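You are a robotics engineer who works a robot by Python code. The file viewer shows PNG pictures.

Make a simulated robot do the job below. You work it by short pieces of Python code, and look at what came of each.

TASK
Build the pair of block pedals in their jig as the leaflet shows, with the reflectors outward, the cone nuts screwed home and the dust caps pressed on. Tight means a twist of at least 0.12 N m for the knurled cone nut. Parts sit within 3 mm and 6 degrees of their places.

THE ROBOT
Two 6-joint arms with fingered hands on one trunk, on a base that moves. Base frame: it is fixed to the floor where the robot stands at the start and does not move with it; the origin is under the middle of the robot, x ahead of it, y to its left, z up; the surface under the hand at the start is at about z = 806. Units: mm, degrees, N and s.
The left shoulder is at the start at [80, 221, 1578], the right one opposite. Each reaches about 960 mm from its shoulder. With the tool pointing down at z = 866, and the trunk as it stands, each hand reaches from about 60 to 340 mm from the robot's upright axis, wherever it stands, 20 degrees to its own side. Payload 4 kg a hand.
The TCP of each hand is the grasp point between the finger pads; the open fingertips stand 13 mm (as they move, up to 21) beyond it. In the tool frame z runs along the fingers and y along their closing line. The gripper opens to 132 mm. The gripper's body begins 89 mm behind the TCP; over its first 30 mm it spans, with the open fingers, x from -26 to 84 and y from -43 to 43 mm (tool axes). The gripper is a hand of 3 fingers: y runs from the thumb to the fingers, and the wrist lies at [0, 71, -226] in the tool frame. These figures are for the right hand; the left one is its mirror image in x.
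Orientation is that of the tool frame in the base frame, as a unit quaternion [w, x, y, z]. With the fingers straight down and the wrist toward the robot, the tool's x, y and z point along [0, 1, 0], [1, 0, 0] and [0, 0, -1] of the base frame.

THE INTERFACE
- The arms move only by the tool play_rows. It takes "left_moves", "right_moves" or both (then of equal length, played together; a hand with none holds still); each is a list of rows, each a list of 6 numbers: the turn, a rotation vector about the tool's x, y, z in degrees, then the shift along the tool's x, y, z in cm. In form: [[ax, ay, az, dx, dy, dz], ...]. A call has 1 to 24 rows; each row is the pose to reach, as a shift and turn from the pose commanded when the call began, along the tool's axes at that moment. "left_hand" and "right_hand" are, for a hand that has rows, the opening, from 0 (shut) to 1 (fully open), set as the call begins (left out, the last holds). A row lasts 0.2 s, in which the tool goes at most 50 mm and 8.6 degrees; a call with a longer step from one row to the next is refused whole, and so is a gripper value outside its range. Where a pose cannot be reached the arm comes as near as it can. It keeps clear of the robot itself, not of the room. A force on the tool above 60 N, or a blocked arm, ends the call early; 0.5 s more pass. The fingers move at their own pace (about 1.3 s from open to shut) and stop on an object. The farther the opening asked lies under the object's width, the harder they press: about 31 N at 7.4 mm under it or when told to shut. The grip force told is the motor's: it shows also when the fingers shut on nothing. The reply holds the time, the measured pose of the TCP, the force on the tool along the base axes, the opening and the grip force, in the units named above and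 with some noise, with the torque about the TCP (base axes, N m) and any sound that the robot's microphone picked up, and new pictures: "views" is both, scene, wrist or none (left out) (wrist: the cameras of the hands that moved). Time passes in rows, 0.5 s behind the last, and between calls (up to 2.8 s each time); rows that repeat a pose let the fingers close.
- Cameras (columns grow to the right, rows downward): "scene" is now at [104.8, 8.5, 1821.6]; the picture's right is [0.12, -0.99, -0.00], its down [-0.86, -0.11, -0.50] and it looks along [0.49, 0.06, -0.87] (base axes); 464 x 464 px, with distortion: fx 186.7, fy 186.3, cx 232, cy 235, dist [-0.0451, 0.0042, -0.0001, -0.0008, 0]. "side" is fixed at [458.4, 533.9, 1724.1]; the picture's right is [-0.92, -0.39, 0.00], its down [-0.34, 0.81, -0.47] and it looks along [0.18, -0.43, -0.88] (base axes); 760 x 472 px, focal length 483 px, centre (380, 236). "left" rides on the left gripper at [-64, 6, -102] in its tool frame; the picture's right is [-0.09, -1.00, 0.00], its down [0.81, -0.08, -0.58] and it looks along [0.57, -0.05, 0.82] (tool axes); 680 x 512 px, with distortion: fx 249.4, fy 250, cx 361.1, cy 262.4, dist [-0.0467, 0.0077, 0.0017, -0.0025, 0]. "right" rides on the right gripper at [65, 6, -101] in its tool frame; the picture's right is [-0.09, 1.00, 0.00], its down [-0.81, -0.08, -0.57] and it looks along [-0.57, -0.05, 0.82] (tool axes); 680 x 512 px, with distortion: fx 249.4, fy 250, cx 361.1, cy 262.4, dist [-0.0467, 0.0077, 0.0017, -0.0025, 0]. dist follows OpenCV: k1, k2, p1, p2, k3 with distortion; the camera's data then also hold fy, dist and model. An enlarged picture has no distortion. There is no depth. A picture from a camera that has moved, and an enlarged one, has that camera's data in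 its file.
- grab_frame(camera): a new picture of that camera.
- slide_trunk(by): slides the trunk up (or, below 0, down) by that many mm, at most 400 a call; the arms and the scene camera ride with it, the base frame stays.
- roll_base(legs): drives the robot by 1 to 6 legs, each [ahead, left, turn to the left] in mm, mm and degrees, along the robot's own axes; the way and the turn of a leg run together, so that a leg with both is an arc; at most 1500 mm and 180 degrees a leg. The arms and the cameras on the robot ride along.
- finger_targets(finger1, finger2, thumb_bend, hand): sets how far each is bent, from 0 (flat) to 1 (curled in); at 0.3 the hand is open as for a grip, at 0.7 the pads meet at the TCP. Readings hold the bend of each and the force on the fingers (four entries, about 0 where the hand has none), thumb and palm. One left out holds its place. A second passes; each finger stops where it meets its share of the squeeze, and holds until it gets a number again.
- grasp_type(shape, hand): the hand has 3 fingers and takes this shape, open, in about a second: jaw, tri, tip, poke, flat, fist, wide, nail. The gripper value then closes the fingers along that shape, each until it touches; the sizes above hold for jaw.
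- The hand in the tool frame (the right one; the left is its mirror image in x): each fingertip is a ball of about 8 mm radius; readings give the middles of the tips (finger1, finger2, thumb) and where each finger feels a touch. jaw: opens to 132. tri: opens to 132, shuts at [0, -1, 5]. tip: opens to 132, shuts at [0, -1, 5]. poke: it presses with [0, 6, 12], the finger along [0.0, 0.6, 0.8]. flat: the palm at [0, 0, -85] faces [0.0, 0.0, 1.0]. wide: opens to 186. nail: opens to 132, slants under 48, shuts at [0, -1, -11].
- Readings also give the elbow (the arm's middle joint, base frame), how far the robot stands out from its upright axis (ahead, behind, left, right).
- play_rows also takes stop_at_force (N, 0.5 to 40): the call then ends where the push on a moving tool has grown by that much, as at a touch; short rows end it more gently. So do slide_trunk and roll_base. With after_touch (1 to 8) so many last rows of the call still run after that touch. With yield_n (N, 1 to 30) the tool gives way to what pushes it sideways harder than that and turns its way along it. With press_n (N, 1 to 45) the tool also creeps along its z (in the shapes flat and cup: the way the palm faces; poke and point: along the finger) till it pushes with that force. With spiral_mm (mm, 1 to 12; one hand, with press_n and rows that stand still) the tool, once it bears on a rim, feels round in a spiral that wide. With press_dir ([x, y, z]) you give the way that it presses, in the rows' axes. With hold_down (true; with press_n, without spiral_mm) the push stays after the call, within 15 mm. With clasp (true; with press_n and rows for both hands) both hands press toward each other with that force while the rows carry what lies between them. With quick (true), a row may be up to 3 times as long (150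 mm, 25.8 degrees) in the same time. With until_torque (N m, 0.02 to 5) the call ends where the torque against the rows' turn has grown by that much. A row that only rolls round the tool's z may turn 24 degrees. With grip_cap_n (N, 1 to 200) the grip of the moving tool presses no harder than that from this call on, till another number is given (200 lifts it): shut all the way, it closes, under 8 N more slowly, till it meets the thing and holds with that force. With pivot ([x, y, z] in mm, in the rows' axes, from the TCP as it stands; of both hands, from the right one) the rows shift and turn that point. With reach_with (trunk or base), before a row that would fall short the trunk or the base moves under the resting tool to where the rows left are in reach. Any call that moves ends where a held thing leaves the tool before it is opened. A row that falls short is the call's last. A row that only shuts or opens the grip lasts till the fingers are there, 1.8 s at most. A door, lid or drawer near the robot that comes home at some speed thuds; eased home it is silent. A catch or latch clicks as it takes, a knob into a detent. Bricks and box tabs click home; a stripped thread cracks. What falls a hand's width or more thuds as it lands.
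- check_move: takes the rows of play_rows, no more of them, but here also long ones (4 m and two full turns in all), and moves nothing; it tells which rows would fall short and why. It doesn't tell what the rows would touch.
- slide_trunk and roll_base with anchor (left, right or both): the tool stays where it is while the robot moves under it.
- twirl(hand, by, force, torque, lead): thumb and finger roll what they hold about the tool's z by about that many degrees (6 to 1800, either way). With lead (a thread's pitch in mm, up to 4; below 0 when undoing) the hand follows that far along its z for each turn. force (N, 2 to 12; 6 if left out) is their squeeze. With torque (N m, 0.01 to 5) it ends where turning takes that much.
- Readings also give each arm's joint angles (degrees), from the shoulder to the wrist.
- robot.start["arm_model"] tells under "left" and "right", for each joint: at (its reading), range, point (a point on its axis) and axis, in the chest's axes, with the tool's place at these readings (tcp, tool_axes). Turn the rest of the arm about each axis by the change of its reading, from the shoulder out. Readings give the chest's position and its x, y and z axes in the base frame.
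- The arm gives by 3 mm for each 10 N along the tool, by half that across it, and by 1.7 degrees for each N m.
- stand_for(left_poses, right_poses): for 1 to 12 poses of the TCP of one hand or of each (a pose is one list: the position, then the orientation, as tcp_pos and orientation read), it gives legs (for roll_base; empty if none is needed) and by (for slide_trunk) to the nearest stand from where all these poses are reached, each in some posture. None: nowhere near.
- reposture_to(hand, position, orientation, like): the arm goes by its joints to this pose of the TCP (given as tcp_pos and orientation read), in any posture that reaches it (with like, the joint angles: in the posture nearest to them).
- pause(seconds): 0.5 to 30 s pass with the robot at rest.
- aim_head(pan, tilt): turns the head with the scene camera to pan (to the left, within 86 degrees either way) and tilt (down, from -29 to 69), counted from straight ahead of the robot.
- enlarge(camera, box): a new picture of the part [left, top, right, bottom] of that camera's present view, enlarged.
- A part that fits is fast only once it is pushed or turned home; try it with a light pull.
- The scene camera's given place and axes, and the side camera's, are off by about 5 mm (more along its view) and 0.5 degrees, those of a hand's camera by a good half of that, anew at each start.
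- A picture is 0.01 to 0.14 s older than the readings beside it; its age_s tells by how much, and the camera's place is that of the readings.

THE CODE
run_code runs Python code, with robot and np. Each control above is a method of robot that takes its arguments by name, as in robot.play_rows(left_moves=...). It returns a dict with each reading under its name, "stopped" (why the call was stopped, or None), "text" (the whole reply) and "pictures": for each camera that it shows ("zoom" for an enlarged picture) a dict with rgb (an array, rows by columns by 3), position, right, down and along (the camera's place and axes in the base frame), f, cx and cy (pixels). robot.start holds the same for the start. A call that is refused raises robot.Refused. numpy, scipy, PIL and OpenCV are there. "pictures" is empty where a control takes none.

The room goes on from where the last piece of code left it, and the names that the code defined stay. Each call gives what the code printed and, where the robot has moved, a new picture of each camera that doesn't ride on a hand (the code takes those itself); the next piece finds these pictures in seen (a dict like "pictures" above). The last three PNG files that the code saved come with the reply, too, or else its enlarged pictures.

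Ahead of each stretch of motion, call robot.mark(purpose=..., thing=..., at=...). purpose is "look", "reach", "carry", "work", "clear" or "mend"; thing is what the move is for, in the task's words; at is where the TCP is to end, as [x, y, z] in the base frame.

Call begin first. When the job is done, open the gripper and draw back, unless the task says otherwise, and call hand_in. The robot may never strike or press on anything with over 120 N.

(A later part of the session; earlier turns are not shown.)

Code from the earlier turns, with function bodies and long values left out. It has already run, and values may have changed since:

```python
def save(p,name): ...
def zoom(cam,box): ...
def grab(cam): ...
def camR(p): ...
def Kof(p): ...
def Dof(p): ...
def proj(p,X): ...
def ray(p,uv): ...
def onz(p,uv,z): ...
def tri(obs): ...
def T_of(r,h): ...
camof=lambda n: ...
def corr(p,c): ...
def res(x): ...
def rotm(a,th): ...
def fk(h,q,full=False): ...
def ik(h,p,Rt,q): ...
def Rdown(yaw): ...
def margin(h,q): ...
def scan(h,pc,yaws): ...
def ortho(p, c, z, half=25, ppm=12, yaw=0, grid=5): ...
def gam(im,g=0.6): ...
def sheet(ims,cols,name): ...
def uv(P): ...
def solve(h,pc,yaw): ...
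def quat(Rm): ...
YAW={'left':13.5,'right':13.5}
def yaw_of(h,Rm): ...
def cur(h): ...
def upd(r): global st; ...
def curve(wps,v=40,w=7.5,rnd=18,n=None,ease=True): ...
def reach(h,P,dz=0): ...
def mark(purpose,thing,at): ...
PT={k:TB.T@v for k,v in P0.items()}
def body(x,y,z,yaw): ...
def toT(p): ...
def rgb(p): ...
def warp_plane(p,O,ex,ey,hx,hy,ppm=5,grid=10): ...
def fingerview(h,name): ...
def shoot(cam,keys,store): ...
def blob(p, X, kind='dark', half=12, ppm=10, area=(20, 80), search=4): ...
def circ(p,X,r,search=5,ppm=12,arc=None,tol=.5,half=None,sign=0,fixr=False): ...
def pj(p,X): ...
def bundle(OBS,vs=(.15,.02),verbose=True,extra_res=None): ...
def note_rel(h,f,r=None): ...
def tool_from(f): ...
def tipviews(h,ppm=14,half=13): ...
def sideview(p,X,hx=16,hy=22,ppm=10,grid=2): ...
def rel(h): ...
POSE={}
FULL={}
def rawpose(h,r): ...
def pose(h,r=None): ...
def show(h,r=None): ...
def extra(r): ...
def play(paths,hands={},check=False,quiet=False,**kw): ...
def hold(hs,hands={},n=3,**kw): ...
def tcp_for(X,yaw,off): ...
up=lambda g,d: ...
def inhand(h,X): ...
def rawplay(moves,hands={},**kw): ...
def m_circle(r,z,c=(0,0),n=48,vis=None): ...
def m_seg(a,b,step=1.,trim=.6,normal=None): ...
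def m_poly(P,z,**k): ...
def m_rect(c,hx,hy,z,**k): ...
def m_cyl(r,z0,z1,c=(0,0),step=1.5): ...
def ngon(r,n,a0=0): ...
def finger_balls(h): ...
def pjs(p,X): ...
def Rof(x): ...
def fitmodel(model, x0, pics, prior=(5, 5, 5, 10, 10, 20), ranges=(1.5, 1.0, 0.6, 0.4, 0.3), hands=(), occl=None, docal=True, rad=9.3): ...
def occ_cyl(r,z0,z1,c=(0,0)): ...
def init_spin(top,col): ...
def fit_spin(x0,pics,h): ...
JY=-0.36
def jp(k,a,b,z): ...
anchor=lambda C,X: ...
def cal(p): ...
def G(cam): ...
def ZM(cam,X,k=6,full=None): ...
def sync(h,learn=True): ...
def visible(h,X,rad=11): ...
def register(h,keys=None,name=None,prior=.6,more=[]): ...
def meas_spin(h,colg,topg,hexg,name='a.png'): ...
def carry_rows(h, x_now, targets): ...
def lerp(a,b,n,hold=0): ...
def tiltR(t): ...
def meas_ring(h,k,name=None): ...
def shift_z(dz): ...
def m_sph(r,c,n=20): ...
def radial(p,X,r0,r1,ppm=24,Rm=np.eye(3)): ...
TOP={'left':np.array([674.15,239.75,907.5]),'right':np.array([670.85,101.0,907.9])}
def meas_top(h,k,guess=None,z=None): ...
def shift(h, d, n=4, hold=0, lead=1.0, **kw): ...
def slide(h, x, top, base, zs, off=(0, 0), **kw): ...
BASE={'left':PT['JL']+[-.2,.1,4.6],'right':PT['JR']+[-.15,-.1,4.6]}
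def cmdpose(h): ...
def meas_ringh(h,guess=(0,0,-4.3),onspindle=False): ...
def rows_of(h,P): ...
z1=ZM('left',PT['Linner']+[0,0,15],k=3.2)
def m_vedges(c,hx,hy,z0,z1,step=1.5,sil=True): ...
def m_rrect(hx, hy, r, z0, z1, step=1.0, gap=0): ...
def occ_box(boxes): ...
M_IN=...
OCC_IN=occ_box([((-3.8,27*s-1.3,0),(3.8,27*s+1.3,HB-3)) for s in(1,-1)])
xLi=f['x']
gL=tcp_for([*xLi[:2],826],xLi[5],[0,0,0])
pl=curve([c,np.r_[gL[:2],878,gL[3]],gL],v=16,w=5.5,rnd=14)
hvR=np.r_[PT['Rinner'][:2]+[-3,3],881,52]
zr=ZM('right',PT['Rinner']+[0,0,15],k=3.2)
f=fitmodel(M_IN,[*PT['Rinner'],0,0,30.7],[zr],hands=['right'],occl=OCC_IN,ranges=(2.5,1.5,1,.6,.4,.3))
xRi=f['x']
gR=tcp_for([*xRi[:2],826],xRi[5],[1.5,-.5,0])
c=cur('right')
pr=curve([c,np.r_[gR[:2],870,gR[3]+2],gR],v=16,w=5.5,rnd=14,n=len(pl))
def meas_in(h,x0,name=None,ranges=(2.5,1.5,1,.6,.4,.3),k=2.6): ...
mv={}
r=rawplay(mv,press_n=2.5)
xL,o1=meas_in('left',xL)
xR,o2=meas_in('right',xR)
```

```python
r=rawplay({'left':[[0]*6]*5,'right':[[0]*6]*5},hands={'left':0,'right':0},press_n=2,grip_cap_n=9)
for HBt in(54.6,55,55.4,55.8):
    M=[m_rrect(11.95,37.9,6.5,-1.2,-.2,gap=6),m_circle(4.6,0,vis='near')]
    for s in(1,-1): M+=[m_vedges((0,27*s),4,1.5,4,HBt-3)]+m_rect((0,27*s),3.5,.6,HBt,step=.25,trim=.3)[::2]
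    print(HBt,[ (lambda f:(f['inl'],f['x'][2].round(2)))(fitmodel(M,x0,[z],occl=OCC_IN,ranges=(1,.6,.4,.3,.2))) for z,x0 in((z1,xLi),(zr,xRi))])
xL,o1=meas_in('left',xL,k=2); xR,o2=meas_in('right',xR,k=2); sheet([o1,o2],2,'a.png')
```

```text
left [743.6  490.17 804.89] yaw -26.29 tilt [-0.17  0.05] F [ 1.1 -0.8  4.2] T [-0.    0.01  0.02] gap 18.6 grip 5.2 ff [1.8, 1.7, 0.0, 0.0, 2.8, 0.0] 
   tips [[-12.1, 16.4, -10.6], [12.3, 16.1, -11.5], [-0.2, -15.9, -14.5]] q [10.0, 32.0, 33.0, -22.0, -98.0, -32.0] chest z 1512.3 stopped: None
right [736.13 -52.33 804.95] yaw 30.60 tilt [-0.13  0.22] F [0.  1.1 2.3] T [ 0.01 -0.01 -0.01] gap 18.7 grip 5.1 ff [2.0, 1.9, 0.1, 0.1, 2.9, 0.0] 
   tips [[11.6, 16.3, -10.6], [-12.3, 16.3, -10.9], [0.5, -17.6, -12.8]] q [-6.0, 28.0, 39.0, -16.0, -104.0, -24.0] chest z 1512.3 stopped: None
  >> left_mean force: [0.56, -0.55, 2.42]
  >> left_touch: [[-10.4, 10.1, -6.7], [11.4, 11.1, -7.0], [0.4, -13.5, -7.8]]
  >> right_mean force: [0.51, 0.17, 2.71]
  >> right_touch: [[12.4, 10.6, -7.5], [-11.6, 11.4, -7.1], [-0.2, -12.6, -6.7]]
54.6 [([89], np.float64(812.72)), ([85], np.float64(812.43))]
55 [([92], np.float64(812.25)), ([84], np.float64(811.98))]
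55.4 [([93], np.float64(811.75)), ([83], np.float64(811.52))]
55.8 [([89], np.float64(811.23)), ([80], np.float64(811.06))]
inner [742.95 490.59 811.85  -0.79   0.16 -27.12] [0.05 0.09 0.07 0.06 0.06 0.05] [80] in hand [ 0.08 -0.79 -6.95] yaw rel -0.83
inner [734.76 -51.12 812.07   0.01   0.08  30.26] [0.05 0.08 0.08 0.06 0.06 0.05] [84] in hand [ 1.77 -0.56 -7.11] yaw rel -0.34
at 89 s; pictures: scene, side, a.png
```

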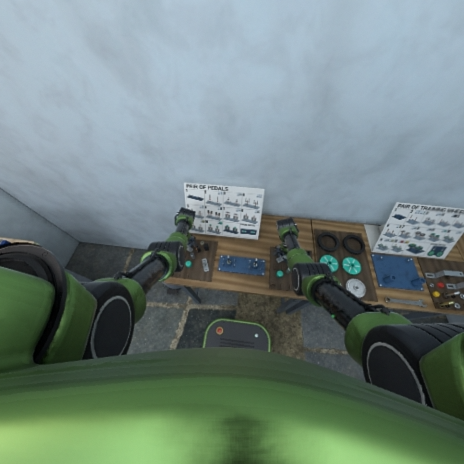

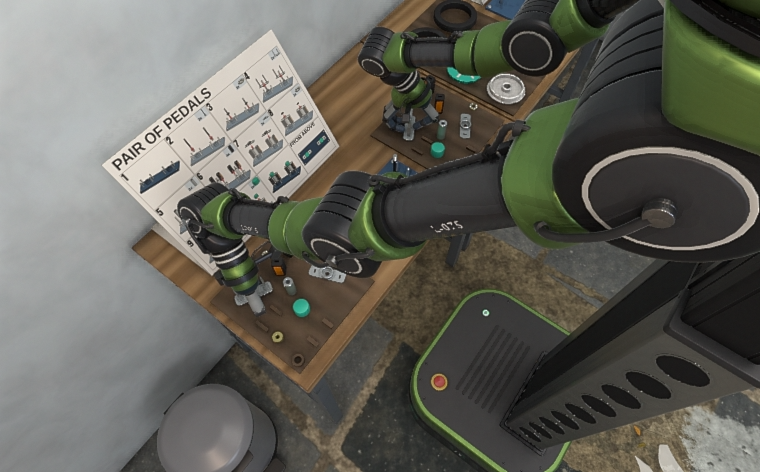

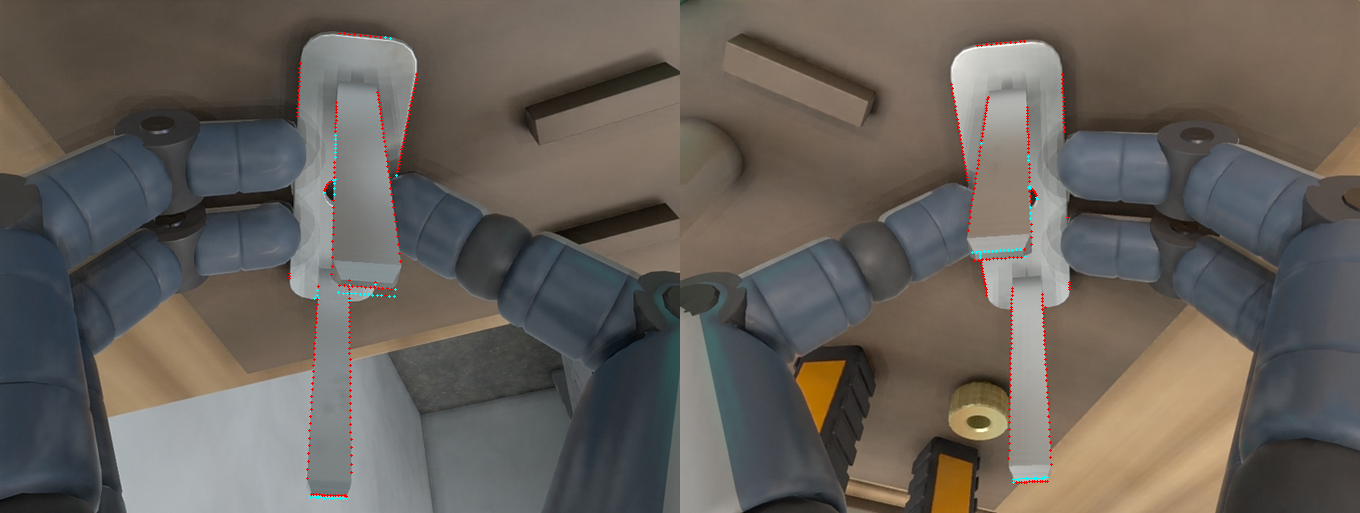

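```python
mark('carry','left inner plate',PT['JL']+[0,0,5])
r=rawplay({'left':[[0,0,0,0,0,-z] for z in(.3,.9,1.7,2.5,3.2)]})
HB=55.2
M_IN=[m_rrect(11.95,37.9,6.5,-1.2,-.2,gap=6),m_circle(4.6,0,vis='near')]
for s in(1,-1): M_IN+=[m_vedges((0,27*s),4,1.5,4,HB-3.5)]
def best_in(h,x0,k=2,tilts=(0,-4,4,-8,8)):
    x0=np.array(x0,float); z=ZM(h,x0[:3]+[0,0,22],k=k); best=None; Rm=POSE[h][1]
    for t in tilts:
        x1=x0.copy(); x1[3:5]+=t*Rm[:2,0]
        f=fitmodel(M_IN,x1,[z],hands=[h],occl=OCC_IN,ranges=(2.5,1.5,1,.6,.4,.3))
        if best is None or f['inl'][0]>best['inl'][0]: best=f
        if best['inl'][0]>84: break
    x=best['x']; print('inner',x,best['sd'],best['inl'],'in hand',inhand(h,x[:3]),'yaw rel',((x[5]-YAW[h]+90)%180-90).round(2),'axis in hand',np.degrees(Rm.T@Rof(x)[:,2])[:2]); return x,best['ov'][0]
xL,o1=best_in('left',xL+[0,0,31,0,0,0]); sheet([o1,rgb(ZM('side',xL[:3]+[0,0,20]))],2,'a.png')
```

```text
left [743.48 489.67 837.03] yaw -26.22 tilt [-0.12  0.1 ] F [-0.4 -0.3 -0.9] T [-0.02  0.01 -0.04] gap 15.4 grip 8.6 ff [4.8, 4.1, 0.0, 0.0, 6.7, 0.1] 
   tips [[-12.0, 15.1, -10.9], [12.1, 15.3, -10.9], [-1.0, -16.4, -13.3]] q [10.0, 27.0, 47.0, -23.0, -107.0, -36.0] chest z 1511.5 stopped: None
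  >> left_touch: [[-11.8, 10.7, -6.2], [11.0, 10.2, -5.4], [-3.4, -14.7, -3.0]]
  >> right_touch: [[12.1, 10.2, -4.6], [-11.5, 10.9, -4.3], [-0.4, -12.9, -4.7]]
inner [741.73 490.53 841.89  -3.06  -5.75 -26.66] [0.06 0.15 0.27 0.33 0.07 0.06] [86] in hand [ 0.01 -1.97 -4.86] yaw rel -0.44 axis in hand [ 0.24 -6.64]
at 90 s; pictures: scene, side, a.png
```

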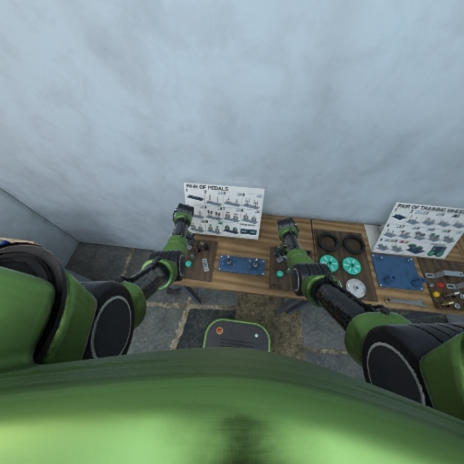

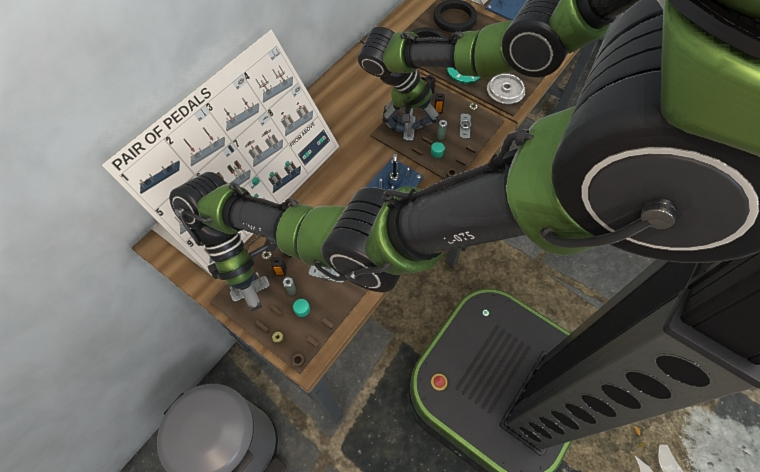

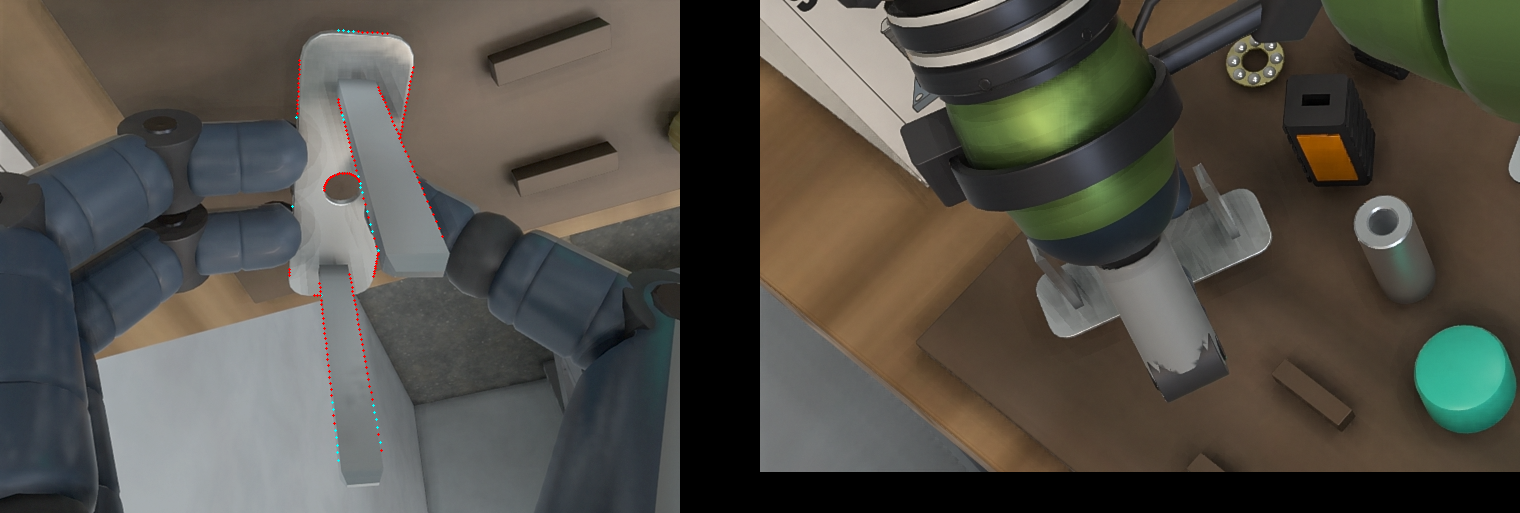

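```python
zs_=ZM('side',PT['JR']+[0,0,20])
TOP['left']=onz(cal(zs_),(139.5,404),907.6); TOP['right']=onz(cal(zs_),(383.5,134),907.6); print(TOP)
def part_in_hand(h,x): p,Rm=POSE[h]; return Rm.T@(x[:3]-p),Rm.T@Rof(x)
def tool_for(hp,xt):
    Rt=Rof(xt)@hp[1].T; return np.array(xt[:3])-Rt@hp[0],Rt
def part_now(h,hp):
    p,Rm=POSE[h]; Rp=Rm@hp[1]; a=Rp[:,2]; t=np.degrees([-a[1],a[0]]); R2=Rof([0,0,0,*t,0]).T@Rp; return np.r_[p+Rm@hp[0],t,np.degrees(np.arctan2(R2[1,0],R2[0,0]))]
hpL=part_in_hand('left',xL)
pt,Rt=tool_for(hpL,np.r_[TOP['left']+[0,0,17],0,0,-180+JY]); YAW['left'],ysave=-180,YAW['left']; yt=yaw_of('left',Rt); YAW['left']=ysave
print(pt,np.degrees(Rt[:2,2]),yt)
c=cur('left'); hv=np.r_[pt,yt]
pl=curve([c,c+[0,0,40,-22],np.r_[700,330,930,-135],up(hv,10),hv],v=36,w=8.0,rnd=30,n=24)
print(np.abs(np.diff(pl,axis=0)).max(0),reach('left',pl)); print(pl[[1,3,5,7,-4,-3,-2]])
save({'rgb':np.zeros((8,8,3))},'a.png')
```

```text
{'left': array([671.98, 239.81, 907.6 ]), 'right': array([671.33, 100.53, 907.6 ])}
[670.59 239.79 919.55] [ 6.64 -0.23] -179.9261896502179
[ 4.48 13.74 12.44  6.84] 8/4 7/4 8/4 8/4 10/4 11/4 13/4 15/4 17/4 20/4 22/4 25/4 27/4 30/4 32/4 35/4 38/4 40/4 39/5 34/5 29/5 23/5 19/5 18/5
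[[ 743.48  489.67  856.31  -36.83]
 [ 741.96  484.09  877.53  -50.51]
 [ 735.48  460.28  886.78  -64.2 ]
 [ 728.62  435.1   895.13  -77.88]
 [ 679.16  266.09  929.68 -166.83]
 [ 674.68  252.35  929.59 -173.67]
 [ 671.32  242.04  927.79 -178.8 ]]
at 90 s; pictures: a.png
```

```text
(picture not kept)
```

```python
TILT={'left':(6.2,-.2)}
r=play({'left':pl}); TILT={}
register('left',name='b.png')
xL,o1=best_in('left',part_now('left',hpL)); print('plate - top',xL[:3]-TOP['left'])
sheet([o1,rgb(ZM('side',TOP['left']))],2,'a.png')
```

```text
left [671.62 238.94 919.09] yaw -180.04 tilt [ 6.08 -0.37] F [-0.4 -0.2  0.1] T [-0.01 -0.02  0.01] gap 15.1 grip 8.5 ff [7.1, 7.3, 0.0, 0.0, 6.9, 0.0] 
   tips [[-12.0, 15.1, -10.9], [12.4, 16.0, -10.3], [0.1, -15.1, -12.6]] q [-25.0, -10.0, 106.0, -22.0, -55.0, -149.0] chest z 1511.6 stopped: None
   miss [ 1.03 -0.85 -0.46 -0.11]
  >> left_touch: [[-10.5, 11.6, -4.5], [11.9, 10.9, -5.3], [-2.0, -13.4, -2.7]]
  >> right_touch: [[12.4, 11.0, -4.1], [-10.8, 10.7, -5.4], [-0.2, -12.5, -4.8]]
register left 3 pts shift [-1.88  0.28  0.2 ] res 4.4 tool [669.74 239.22 919.29]
inner [670.7  238.95 923.47  -0.36  -2.09 179.48] [0.07 0.16 0.28 0.35 0.12 0.06] [89] in hand [ 0.3  -1.4  -4.06] yaw rel -0.48 axis in hand [ 0.   -3.99]
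plate - top [-1.28 -0.86 15.87]
at 96 s; pictures: scene, side, b.png, a.png
```

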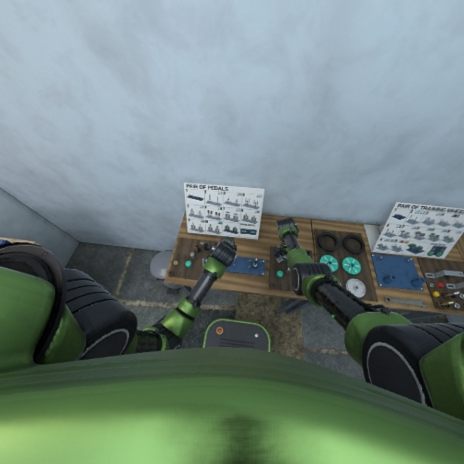

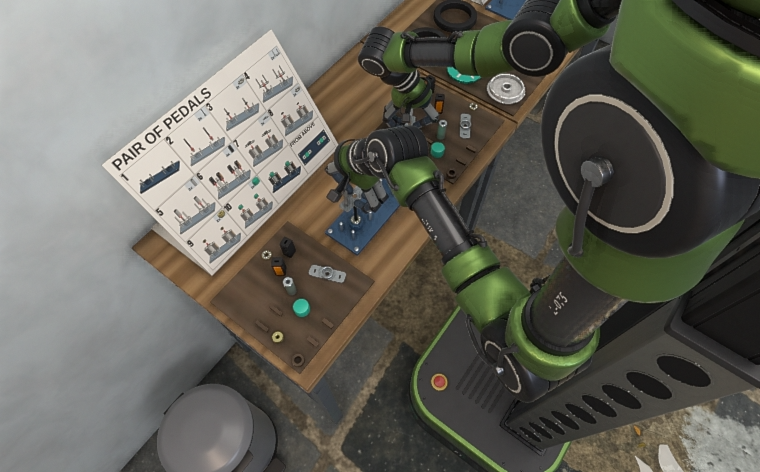

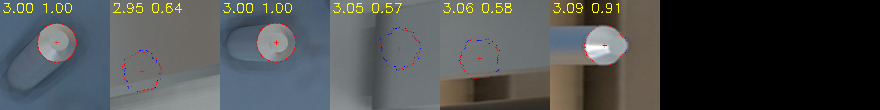

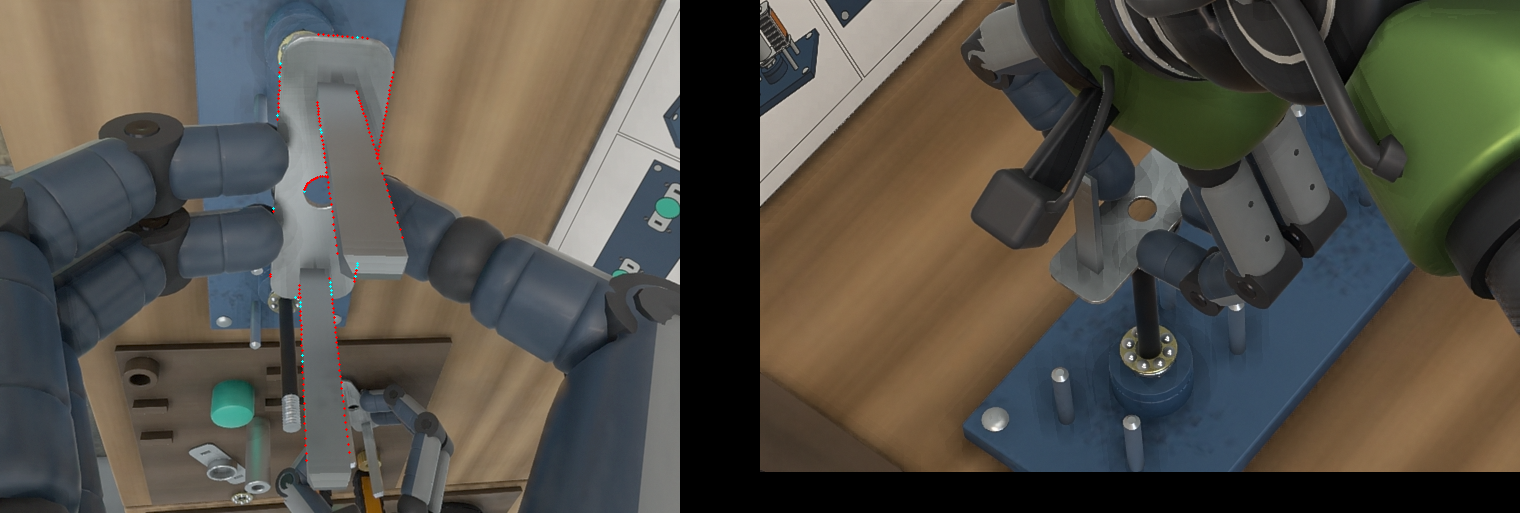

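```python
tg=np.r_[TOP['left']+[0,0,4.2],0,0,180+JY]
r=rawplay({'left':carry_rows('left',xL,lerp(xL,tg,3,hold=1))}); register('left')
hpL=part_in_hand('left',tg); xL,o1=best_in('left',tg); print('plate - top',xL[:3]-TOP['left'])
zs=ZM('side',TOP['left']); zh=ZM('left',TOP['left'])
sheet([gam(ortho(cal(zs),TOP['left'],TOP['left'][2],half=12,ppm=24,grid=2),.8),gam(ortho(cal(zh),TOP['left'],TOP['left'][2],half=12,ppm=24,grid=2),.8)],2,'a.png')
f=fitmodel(M_IN,xL,[zs],occl=OCC_IN,hands=['left'],prior=(3,3,.05,.3,.3,2)); print('side',f['x'],f['inl'])
```

```text
left [672.27 241.15 908.19] yaw -179.96 tilt [4.37 0.15] F [ 0.3 -0.1 -0.5] T [ 0.02 -0.01 -0.02] gap 15.1 grip 9.7 ff [7.1, 7.4, 0.0, 0.0, 6.9, 0.1] 
   tips [[-12.2, 15.7, -9.0], [12.4, 16.0, -10.3], [0.1, -15.1, -12.6]] q [-24.0, -9.0, 104.0, -21.0, -55.0, -150.0] chest z 1511.6 stopped: None
  >> left_touch: [[-10.5, 10.9, -4.3], [11.2, 11.0, -4.3], [-2.5, -13.3, -3.3]]
  >> right_touch: [[12.8, 10.5, -3.4], [-11.1, 11.7, -5.1], [0.1, -13.6, -4.8]]
register left 4 pts shift [-1.28 -0.65  0.61] res 0.8 tool [670.99 240.5  908.8 ]
inner [671.91 240.21 912.88  -0.04  -1.54 179.61] [0.06 0.15 0.29 0.36 0.11 0.06] [85] in hand [ 0.28 -1.23 -4.01] yaw rel -0.44 axis in hand [-0.18 -2.84]
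plate - top [-0.07  0.41  5.28]
side [672.01 239.91 912.88   0.12  -1.61 179.57] [61]
at 97 s; pictures: scene, side, a.png
```

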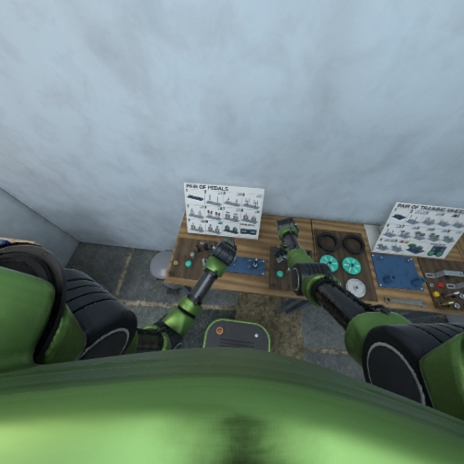

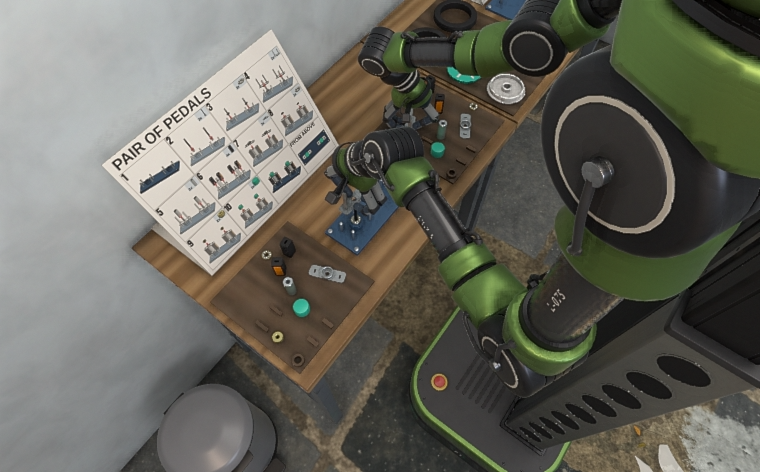

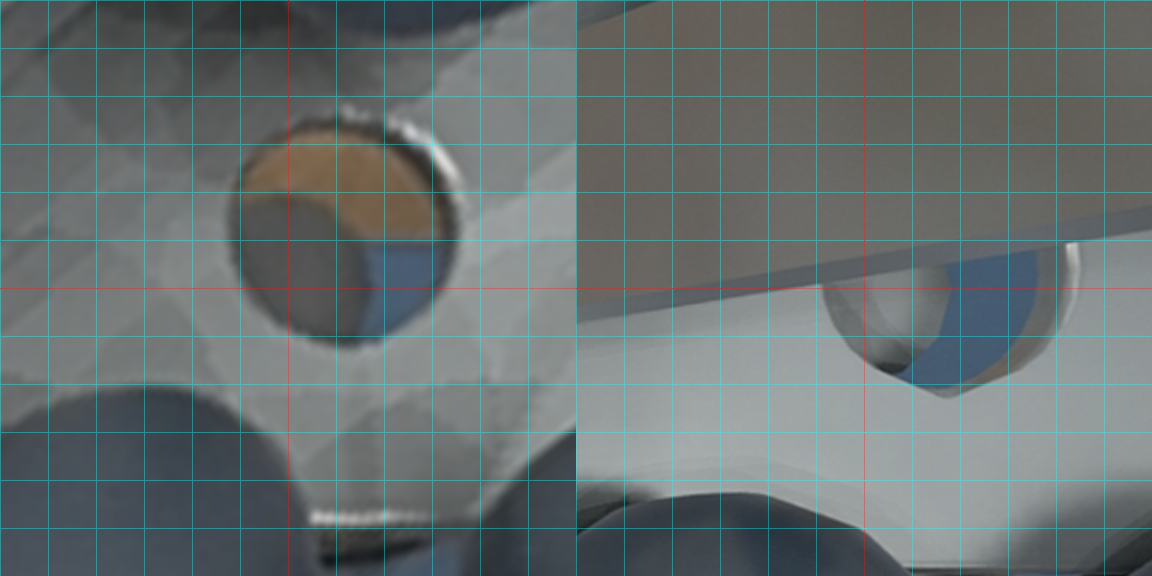

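```python
TOP['left']=np.array([671.98,240.25,907.6]); x=xL.copy(); x[:2]=[671.95,240.1]
zs=list(np.arange(911,902,-2))+list(np.linspace(898,848,11))+[845,842.5,840,838,836.5,835]
mark('carry','left inner plate',PT['JL']+[0,0,6])
r=slide('left',x,TOP['left'],BASE['left'],zs,stop_at_force=3); register('left')
xL,o1=best_in('left',part_now('left',part_in_hand('left',xL)) if False else np.r_[POSE['left'][0]+POSE['left'][1]@[.3,-1.2,-4],0,-1,179.6]); print('plate - base',xL[:3]-BASE['left'])
sheet([o1,rgb(ZM('side',xL[:3]+[0,0,20]))],2,'a.png')
```

```text
left [670.99 242.37 833.84] yaw -179.94 tilt [4.23 0.1 ] F [0.  0.3 0. ] T [-0.03 -0.01 -0.04] gap 15.1 grip 4.9 ff [6.5, 5.9, 0.1, 0.1, 4.0, 0.1] 
   tips [[-12.6, 15.6, -11.4], [12.1, 14.5, -11.6], [0.2, -16.7, -13.1]] q [-24.0, -8.0, 90.0, -25.0, -44.0, -144.0] chest z 1511.5 stopped: stopped in row 22 (left hand): the force on the tool changed by as much as was asked; the commanded pose now lies on the row's line, as far along as the tool got
  >> left_touch: [[-12.1, 10.2, -5.2], [9.6, 9.7, -5.0], [-1.0, -13.9, -2.5]]
  >> right_touch: [[12.1, 11.3, -5.8], [-9.5, 11.7, -5.1], [-0.6, -14.5, -3.2]]
  >> stopped in row 22 (left hand): the force on the tool changed by as much as was asked; the commanded pose now lies on the row's line, as far along as the tool got
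register left 3 pts shift [-0.84 -1.31  0.39] res 0.4 tool [670.16 241.06 834.23]
inner [671.69 241.01 839.3   -0.27   0.2  179.7 ] [0.06 0.15 0.27 0.32 0.13 0.07] [79] in hand [ 0.04 -1.91 -4.94] yaw rel -0.36 axis in hand [-0.36 -4.44]
plate - base [-0.1   0.23  7.44]
at 102 s; pictures: scene, side, a.png
```

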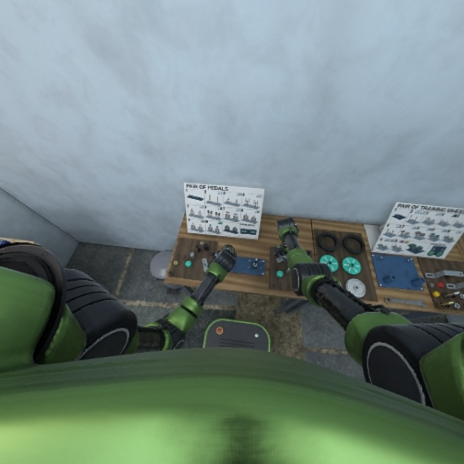

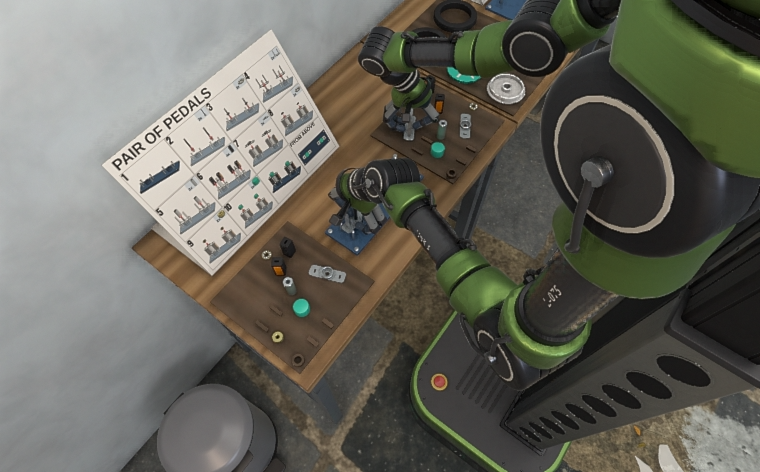

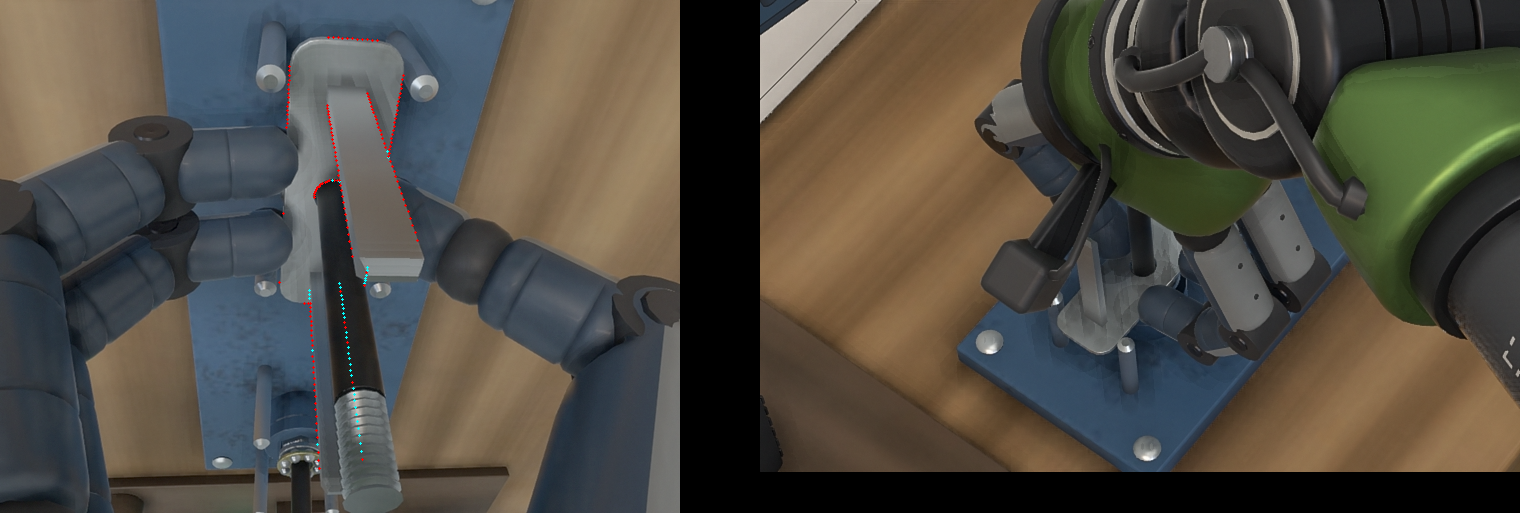

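```python
mark('clear','left inner plate',cur('left'))
r=upd(robot.grasp_type(shape='tip',hand='left')); extra(r); sync('left'); register('left')
xI={}
xI['left'],o1=best_in('left',xL-[0,0,2,0,0,0]); print('plate - base',xI['left'][:3]-BASE['left'])
t,o2=meas_top('left','left'); TOP['left']=t
c=cur('left'); hvL=np.r_[PT['Lbarrel'][:2],884,-130]
pl=curve([c,up(c,32),c+[0,66,58,0],up(hvL,12),hvL],v=30,w=7,rnd=14)
c=cur('right'); sync('right'); c=cur('right'); pr=[up(c,z) for z in(3,9,17,25,32)]
print(pl,reach('left',pl),reach('right',pr))
sheet([o1,o2],2,'a.png')
```

```text
>> right_touch: [[12.0, 10.8, -5.0], [-9.5, 10.8, -5.3], [-0.9, -14.4, -4.3]]
register left 4 pts shift [-0.98 -1.25  0.46] res 0.2 tool [670.09 240.73 834.35]
inner [672.   241.12 838.96  -0.19  -0.11 179.78] [0.04 0.13 0.24 0.3  0.1  0.06] [82] in hand [-0.4  -2.25 -4.46] yaw rel -0.28 axis in hand [-0.29 -4.13]
plate - base [0.21 0.34 7.1 ]
top [671.81 240.6  907.64  -0.    -0.    -0.25] [94] r 3.959603614280743 from seat [-0.18 -0.08 80.38]
[[ 670.09  240.73  849.34 -179.94]
 [ 670.09  253.27  871.25 -179.94]
 [ 670.09  278.63  881.28 -179.94]
 [ 670.28  304.18  890.73 -179.31]
 [ 672.13  324.32  892.83 -173.32]
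 [ 674.1   341.24  893.3  -166.96]
 [ 676.06  358.16  893.76 -160.6 ]
 [ 678.03  375.07  894.23 -154.23]
 [ 679.99  391.99  894.69 -147.87]
 [ 681.96  408.9   895.16 -141.51]
 [ 683.92  425.82  895.62 -135.15]
 [ 685.39  438.48  893.32 -130.38]
 [ 685.51  439.5   884.   -130.  ]] 22/5 18/5 13/5 8/5 12/5 18/5 23/5 28/5 32/5 37/5 41/5 45/5 46/5 10/4 9/4 7/4 5/4 3/4
at 103 s; pictures: scene, side, a.png
```

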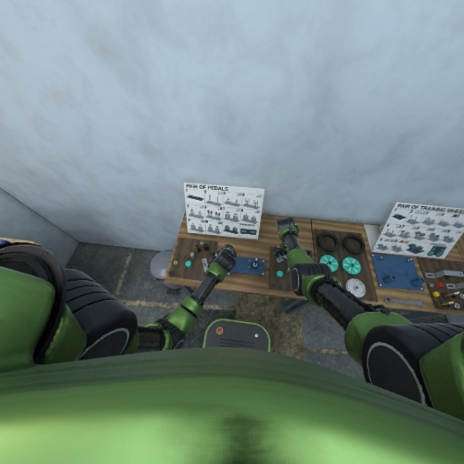

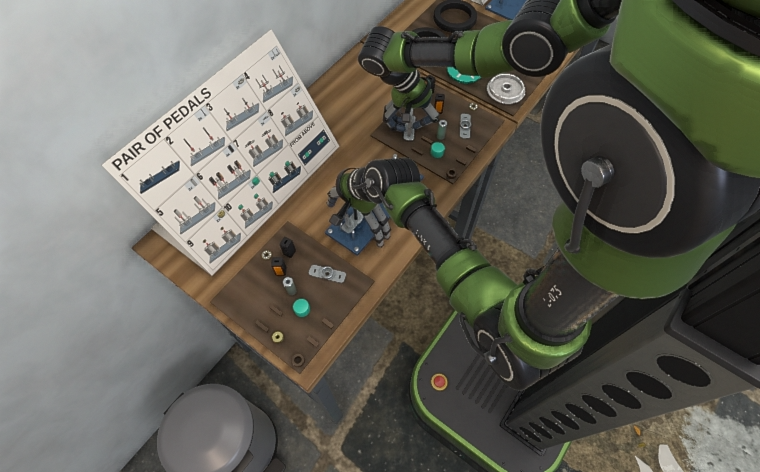

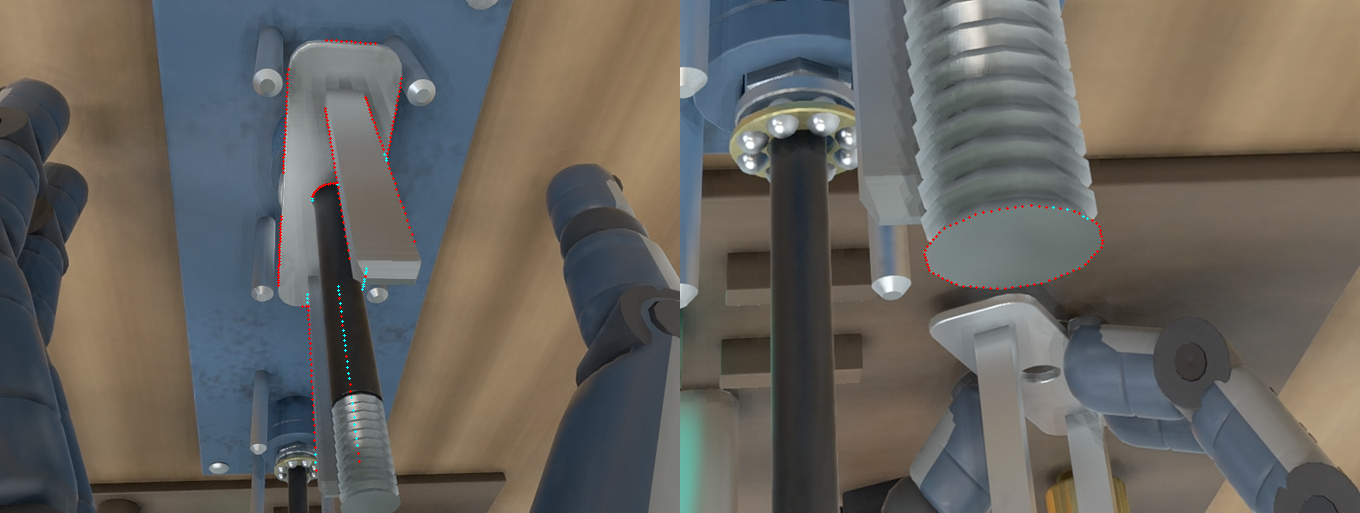

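```python
hpR=part_in_hand('right',xR)
mark('carry','right inner plate',PT['JR']+[0,0,6])
r=play({'left':pl,'right':pr},hands={'left':36/132})
xR,o1=best_in('right',part_now('right',hpR)+[0,0,-2,0,0,0],tilts=(-6,0,6,-10,10))
sheet([o1,rgb(ZM('left',PT['Lbarrel']-[0,0,20],k=3))],2,'a.png')
```

```text
left [684.24 442.66 882.66] yaw -129.85 tilt [-0.04 -0.08] F [ 0.5  0.  -0.5] T [ 0.03 -0.01  0.01] gap 35.6 grip 0.2 ff [0.0, 0.1, 0.0, 0.1, 0.0, 0.0] 
   tips [[-11.8, 26.4, 5.7], [12.0, 26.0, 4.3], [0.2, -26.6, 3.9]] q [3.0, -5.0, 97.0, -31.0, -66.0, -126.0] chest z 1511.6 stopped: None
   miss [-1.27  3.15 -1.34  0.15]
right [735.94 -51.37 837.74] yaw 30.63 tilt [-0.07  0.18] F [ 0.3 -0.  -0.8] T [ 0.01  0.02 -0.01] gap 15.3 grip 9.0 ff [2.9, 3.8, 0.0, 0.0, 6.9, 0.1] 
   tips [[11.7, 15.3, -11.5], [-11.8, 14.5, -11.2], [-0.2, -15.8, -13.8]] q [-6.0, 24.0, 51.0, -17.0, -112.0, -26.0] chest z 1511.6 stopped: None
   miss [ 0.72  0.5  -0.88  0.15]
  >> right_touch: [[12.6, 9.8, -3.0], [-8.7, 10.2, -4.3], [-1.1, -13.8, -2.3]]
inner [733.65 -51.12 842.18   0.89  -2.57  30.05] [0.06 0.14 0.32 0.34 0.11 0.06] [93] in hand [ 1.4  -1.84 -4.43] yaw rel -0.59 axis in hand [ 0.74 -2.63]
at 106 s; pictures: scene, side, a.png
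```

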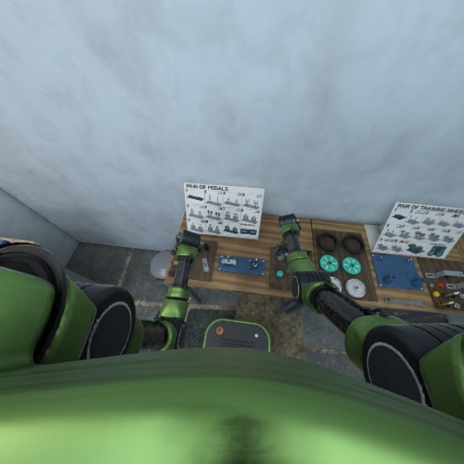

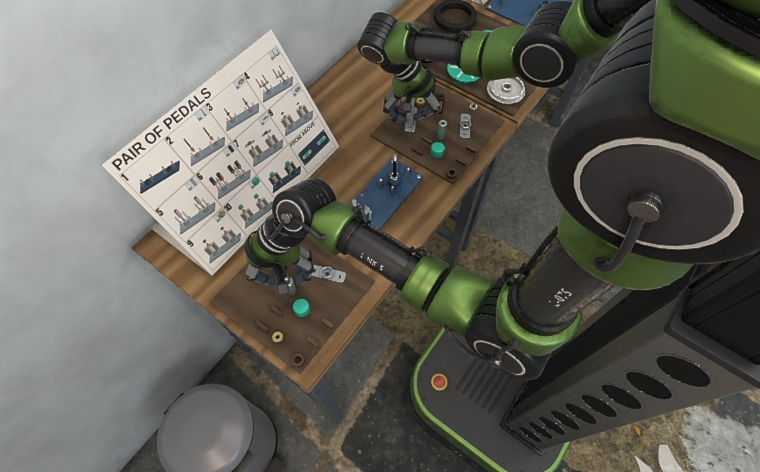

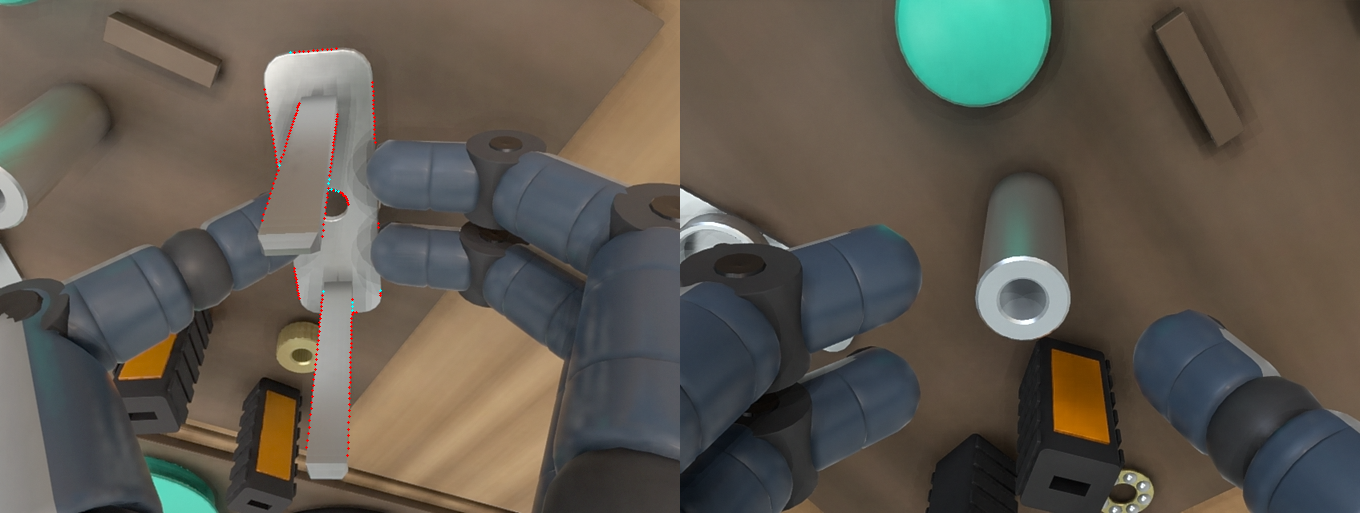

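```python
def side_top(k):
    g=TOP[k]; zt=ZM('side',g); o=circ(zt,g,3.95,search=4,sign=-1,ppm=14); print('side top',k,o['X'],o['r']); return o['X'],o['ov']
t,o2=side_top('right'); TOP['right']=t
hpR=part_in_hand('right',xR)
pt,Rt=tool_for(hpR,np.r_[TOP['right']+[0,0,15],0,0,180+JY]); ysave=YAW['right']; YAW['right']=180; yt=yaw_of('right',Rt); YAW['right']=ysave
c=cur('right'); hv=np.r_[pt,yt]
pr=curve([c,c+[0,0,30,32],np.r_[700,25,928,135],up(hv,10),hv],v=36,w=8.0,rnd=30,n=23); pr=np.vstack([pr,pr[-1]])
rs=reach('right',pr); print(np.abs(np.diff(pr,axis=0)).max(0),rs)
if '-' not in rs and 'xx' not in rs:
    TILT={'right':tuple(np.degrees(Rt[:2,2]))}
    r=play({'right':pr}); TILT={}
    register('right')
    xR,o1=best_in('right',part_now('right',hpR)); print('plate - top',xR[:3]-TOP['right'])
    sheet([o1,o2],2,'a.png')
```

```text
side top right [671.29 100.63 907.6 ] 4.0107364752942685
[ 4.68 11.86  8.27  6.97] 3/4 4/4 4/4 6/4 7/4 9/4 10/4 13/4 15/4 17/4 20/4 23/4 26/4 28/4 31/4 34/4 37/4 40/4 40/5 34/5 28/5 24/5 23/5 23/5
right [668.44 100.06 920.  ] yaw 180.11 tilt [ 2.85 -0.84] F [ 0.5  0.6 -0.9] T [-0.02 -0.    0.  ] gap 14.7 grip 8.5 ff [3.5, 4.0, 0.1, 0.0, 7.1, 0.1] 
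   tips [[11.4, 16.2, -10.4], [-12.1, 15.0, -9.5], [-0.2, -15.8, -13.8]] q [-30.0, -6.0, 103.0, -23.0, -61.0, -146.0] chest z 1511.6 stopped: None
   miss [-1.21 -1.92  1.94 -0.11]
  >> right_touch: [[12.6, 10.5, -2.6], [-10.0, 10.8, -2.6], [-1.0, -13.1, -3.0]]
register right 5 pts shift [0.25 1.61 0.59] res 21.9 tool [668.7  101.67 920.59]
inner [669.33 100.31 924.55  -0.29  -4.27 179.82] [0.06 0.15 0.34 0.39 0.08 0.05] [91] in hand [ 1.41 -0.83 -3.9 ] yaw rel -0.29 axis in hand [0.55 1.42]
plate - top [-1.96 -0.32 16.95]
at 111 s; pictures: scene, side, a.png
```

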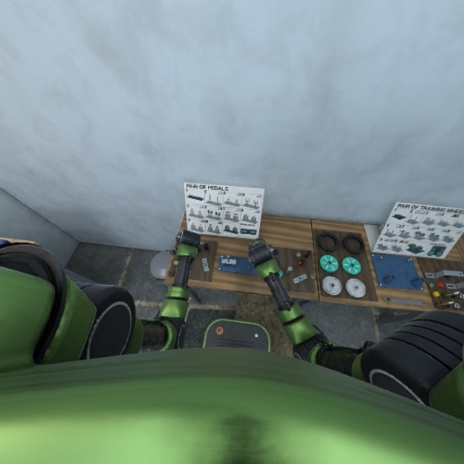

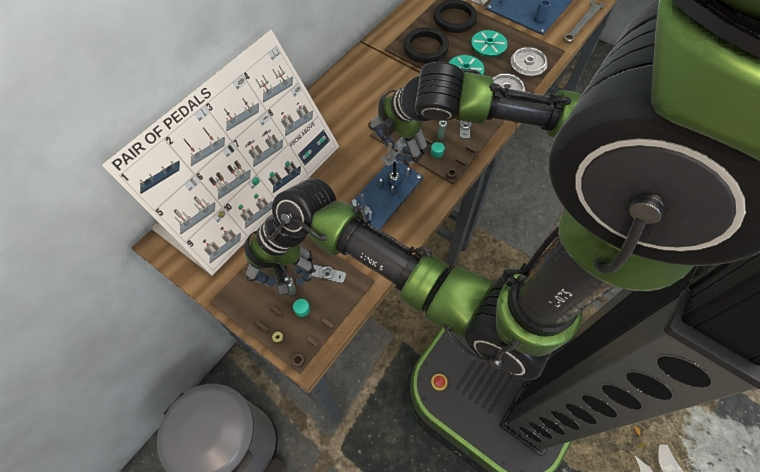

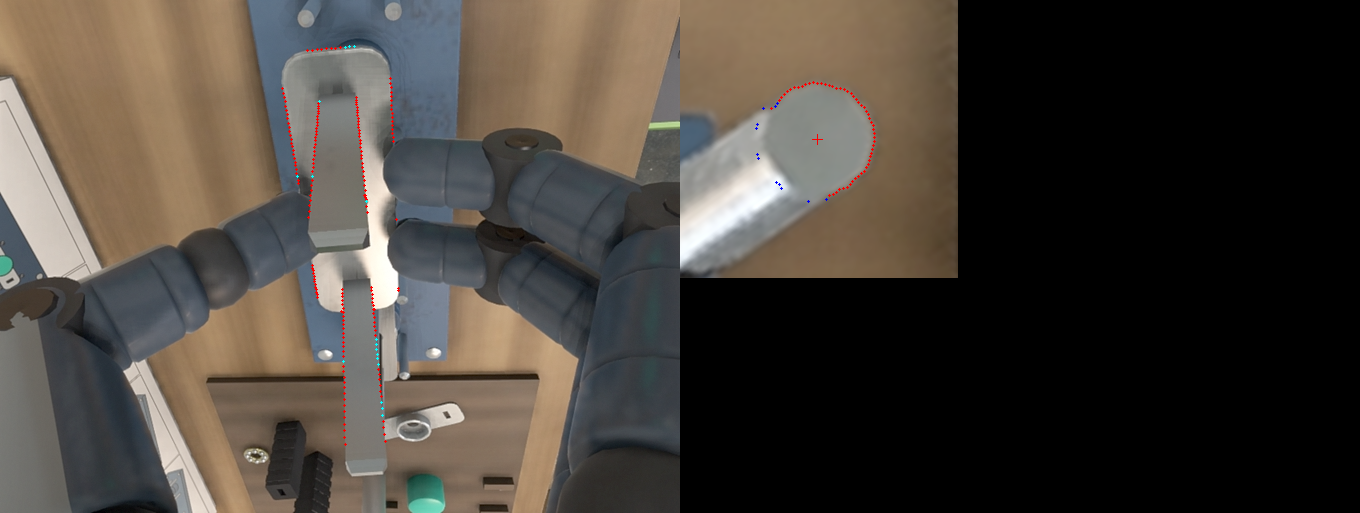

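```python
tg=np.r_[TOP['right']+[0,0,4.6],0,0,180+JY]; hpR=part_in_hand('right',xR)
r=rawplay({'right':carry_rows('right',xR,lerp(xR,tg,3,hold=1))}); register('right',name='b.png')
xR,o1=best_in('right',part_now('right',hpR)); print('plate - top',xR[:3]-TOP['right'])
zs=ZM('side',TOP['right'])
f=fitmodel(M_IN,xR,[zs],occl=OCC_IN,hands=['right'],prior=(3,3,.05,.3,.3,2)); print('side',f['x'],f['inl'])
sheet([gam(ortho(cal(zs),TOP['right'],TOP['right'][2],half=12,ppm=20,grid=2),.8),f['ov'][0]],2,'a.png')
```

```text
right [670.26 102.07 906.18] yaw 180.23 tilt [-1.53 -0.61] F [-1.2 -0.3 -0.9] T [ 0.   -0.01 -0.01] gap 14.7 grip 8.9 ff [3.4, 4.0, 0.0, 0.1, 7.1, 0.1] 
   tips [[11.9, 15.0, -10.1], [-12.1, 15.0, -9.5], [-0.2, -15.8, -13.8]] q [-29.0, -3.0, 99.0, -20.0, -62.0, -148.0] chest z 1511.6 stopped: None
  >> right_touch: [[12.3, 11.3, -2.7], [-10.5, 11.3, -3.2], [-0.9, -12.9, -3.3]]
register right 6 pts shift [ 0.93  0.5  -0.24] res 2.5 tool [671.19 102.57 905.94]
inner [672.19 101.13 909.86  -0.13   0.11 179.9 ] [0.04 0.14 0.34 0.37 0.08 0.05] [92] in hand [ 1.48 -0.89 -3.93] yaw rel -0.33 axis in hand [0.48 1.42]
plate - top [0.9  0.5  2.26]
side [671.82 101.4  909.87  -0.12  -0.02 179.92] [66]
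at 112 s; pictures: scene, side, b.png, a.png
```

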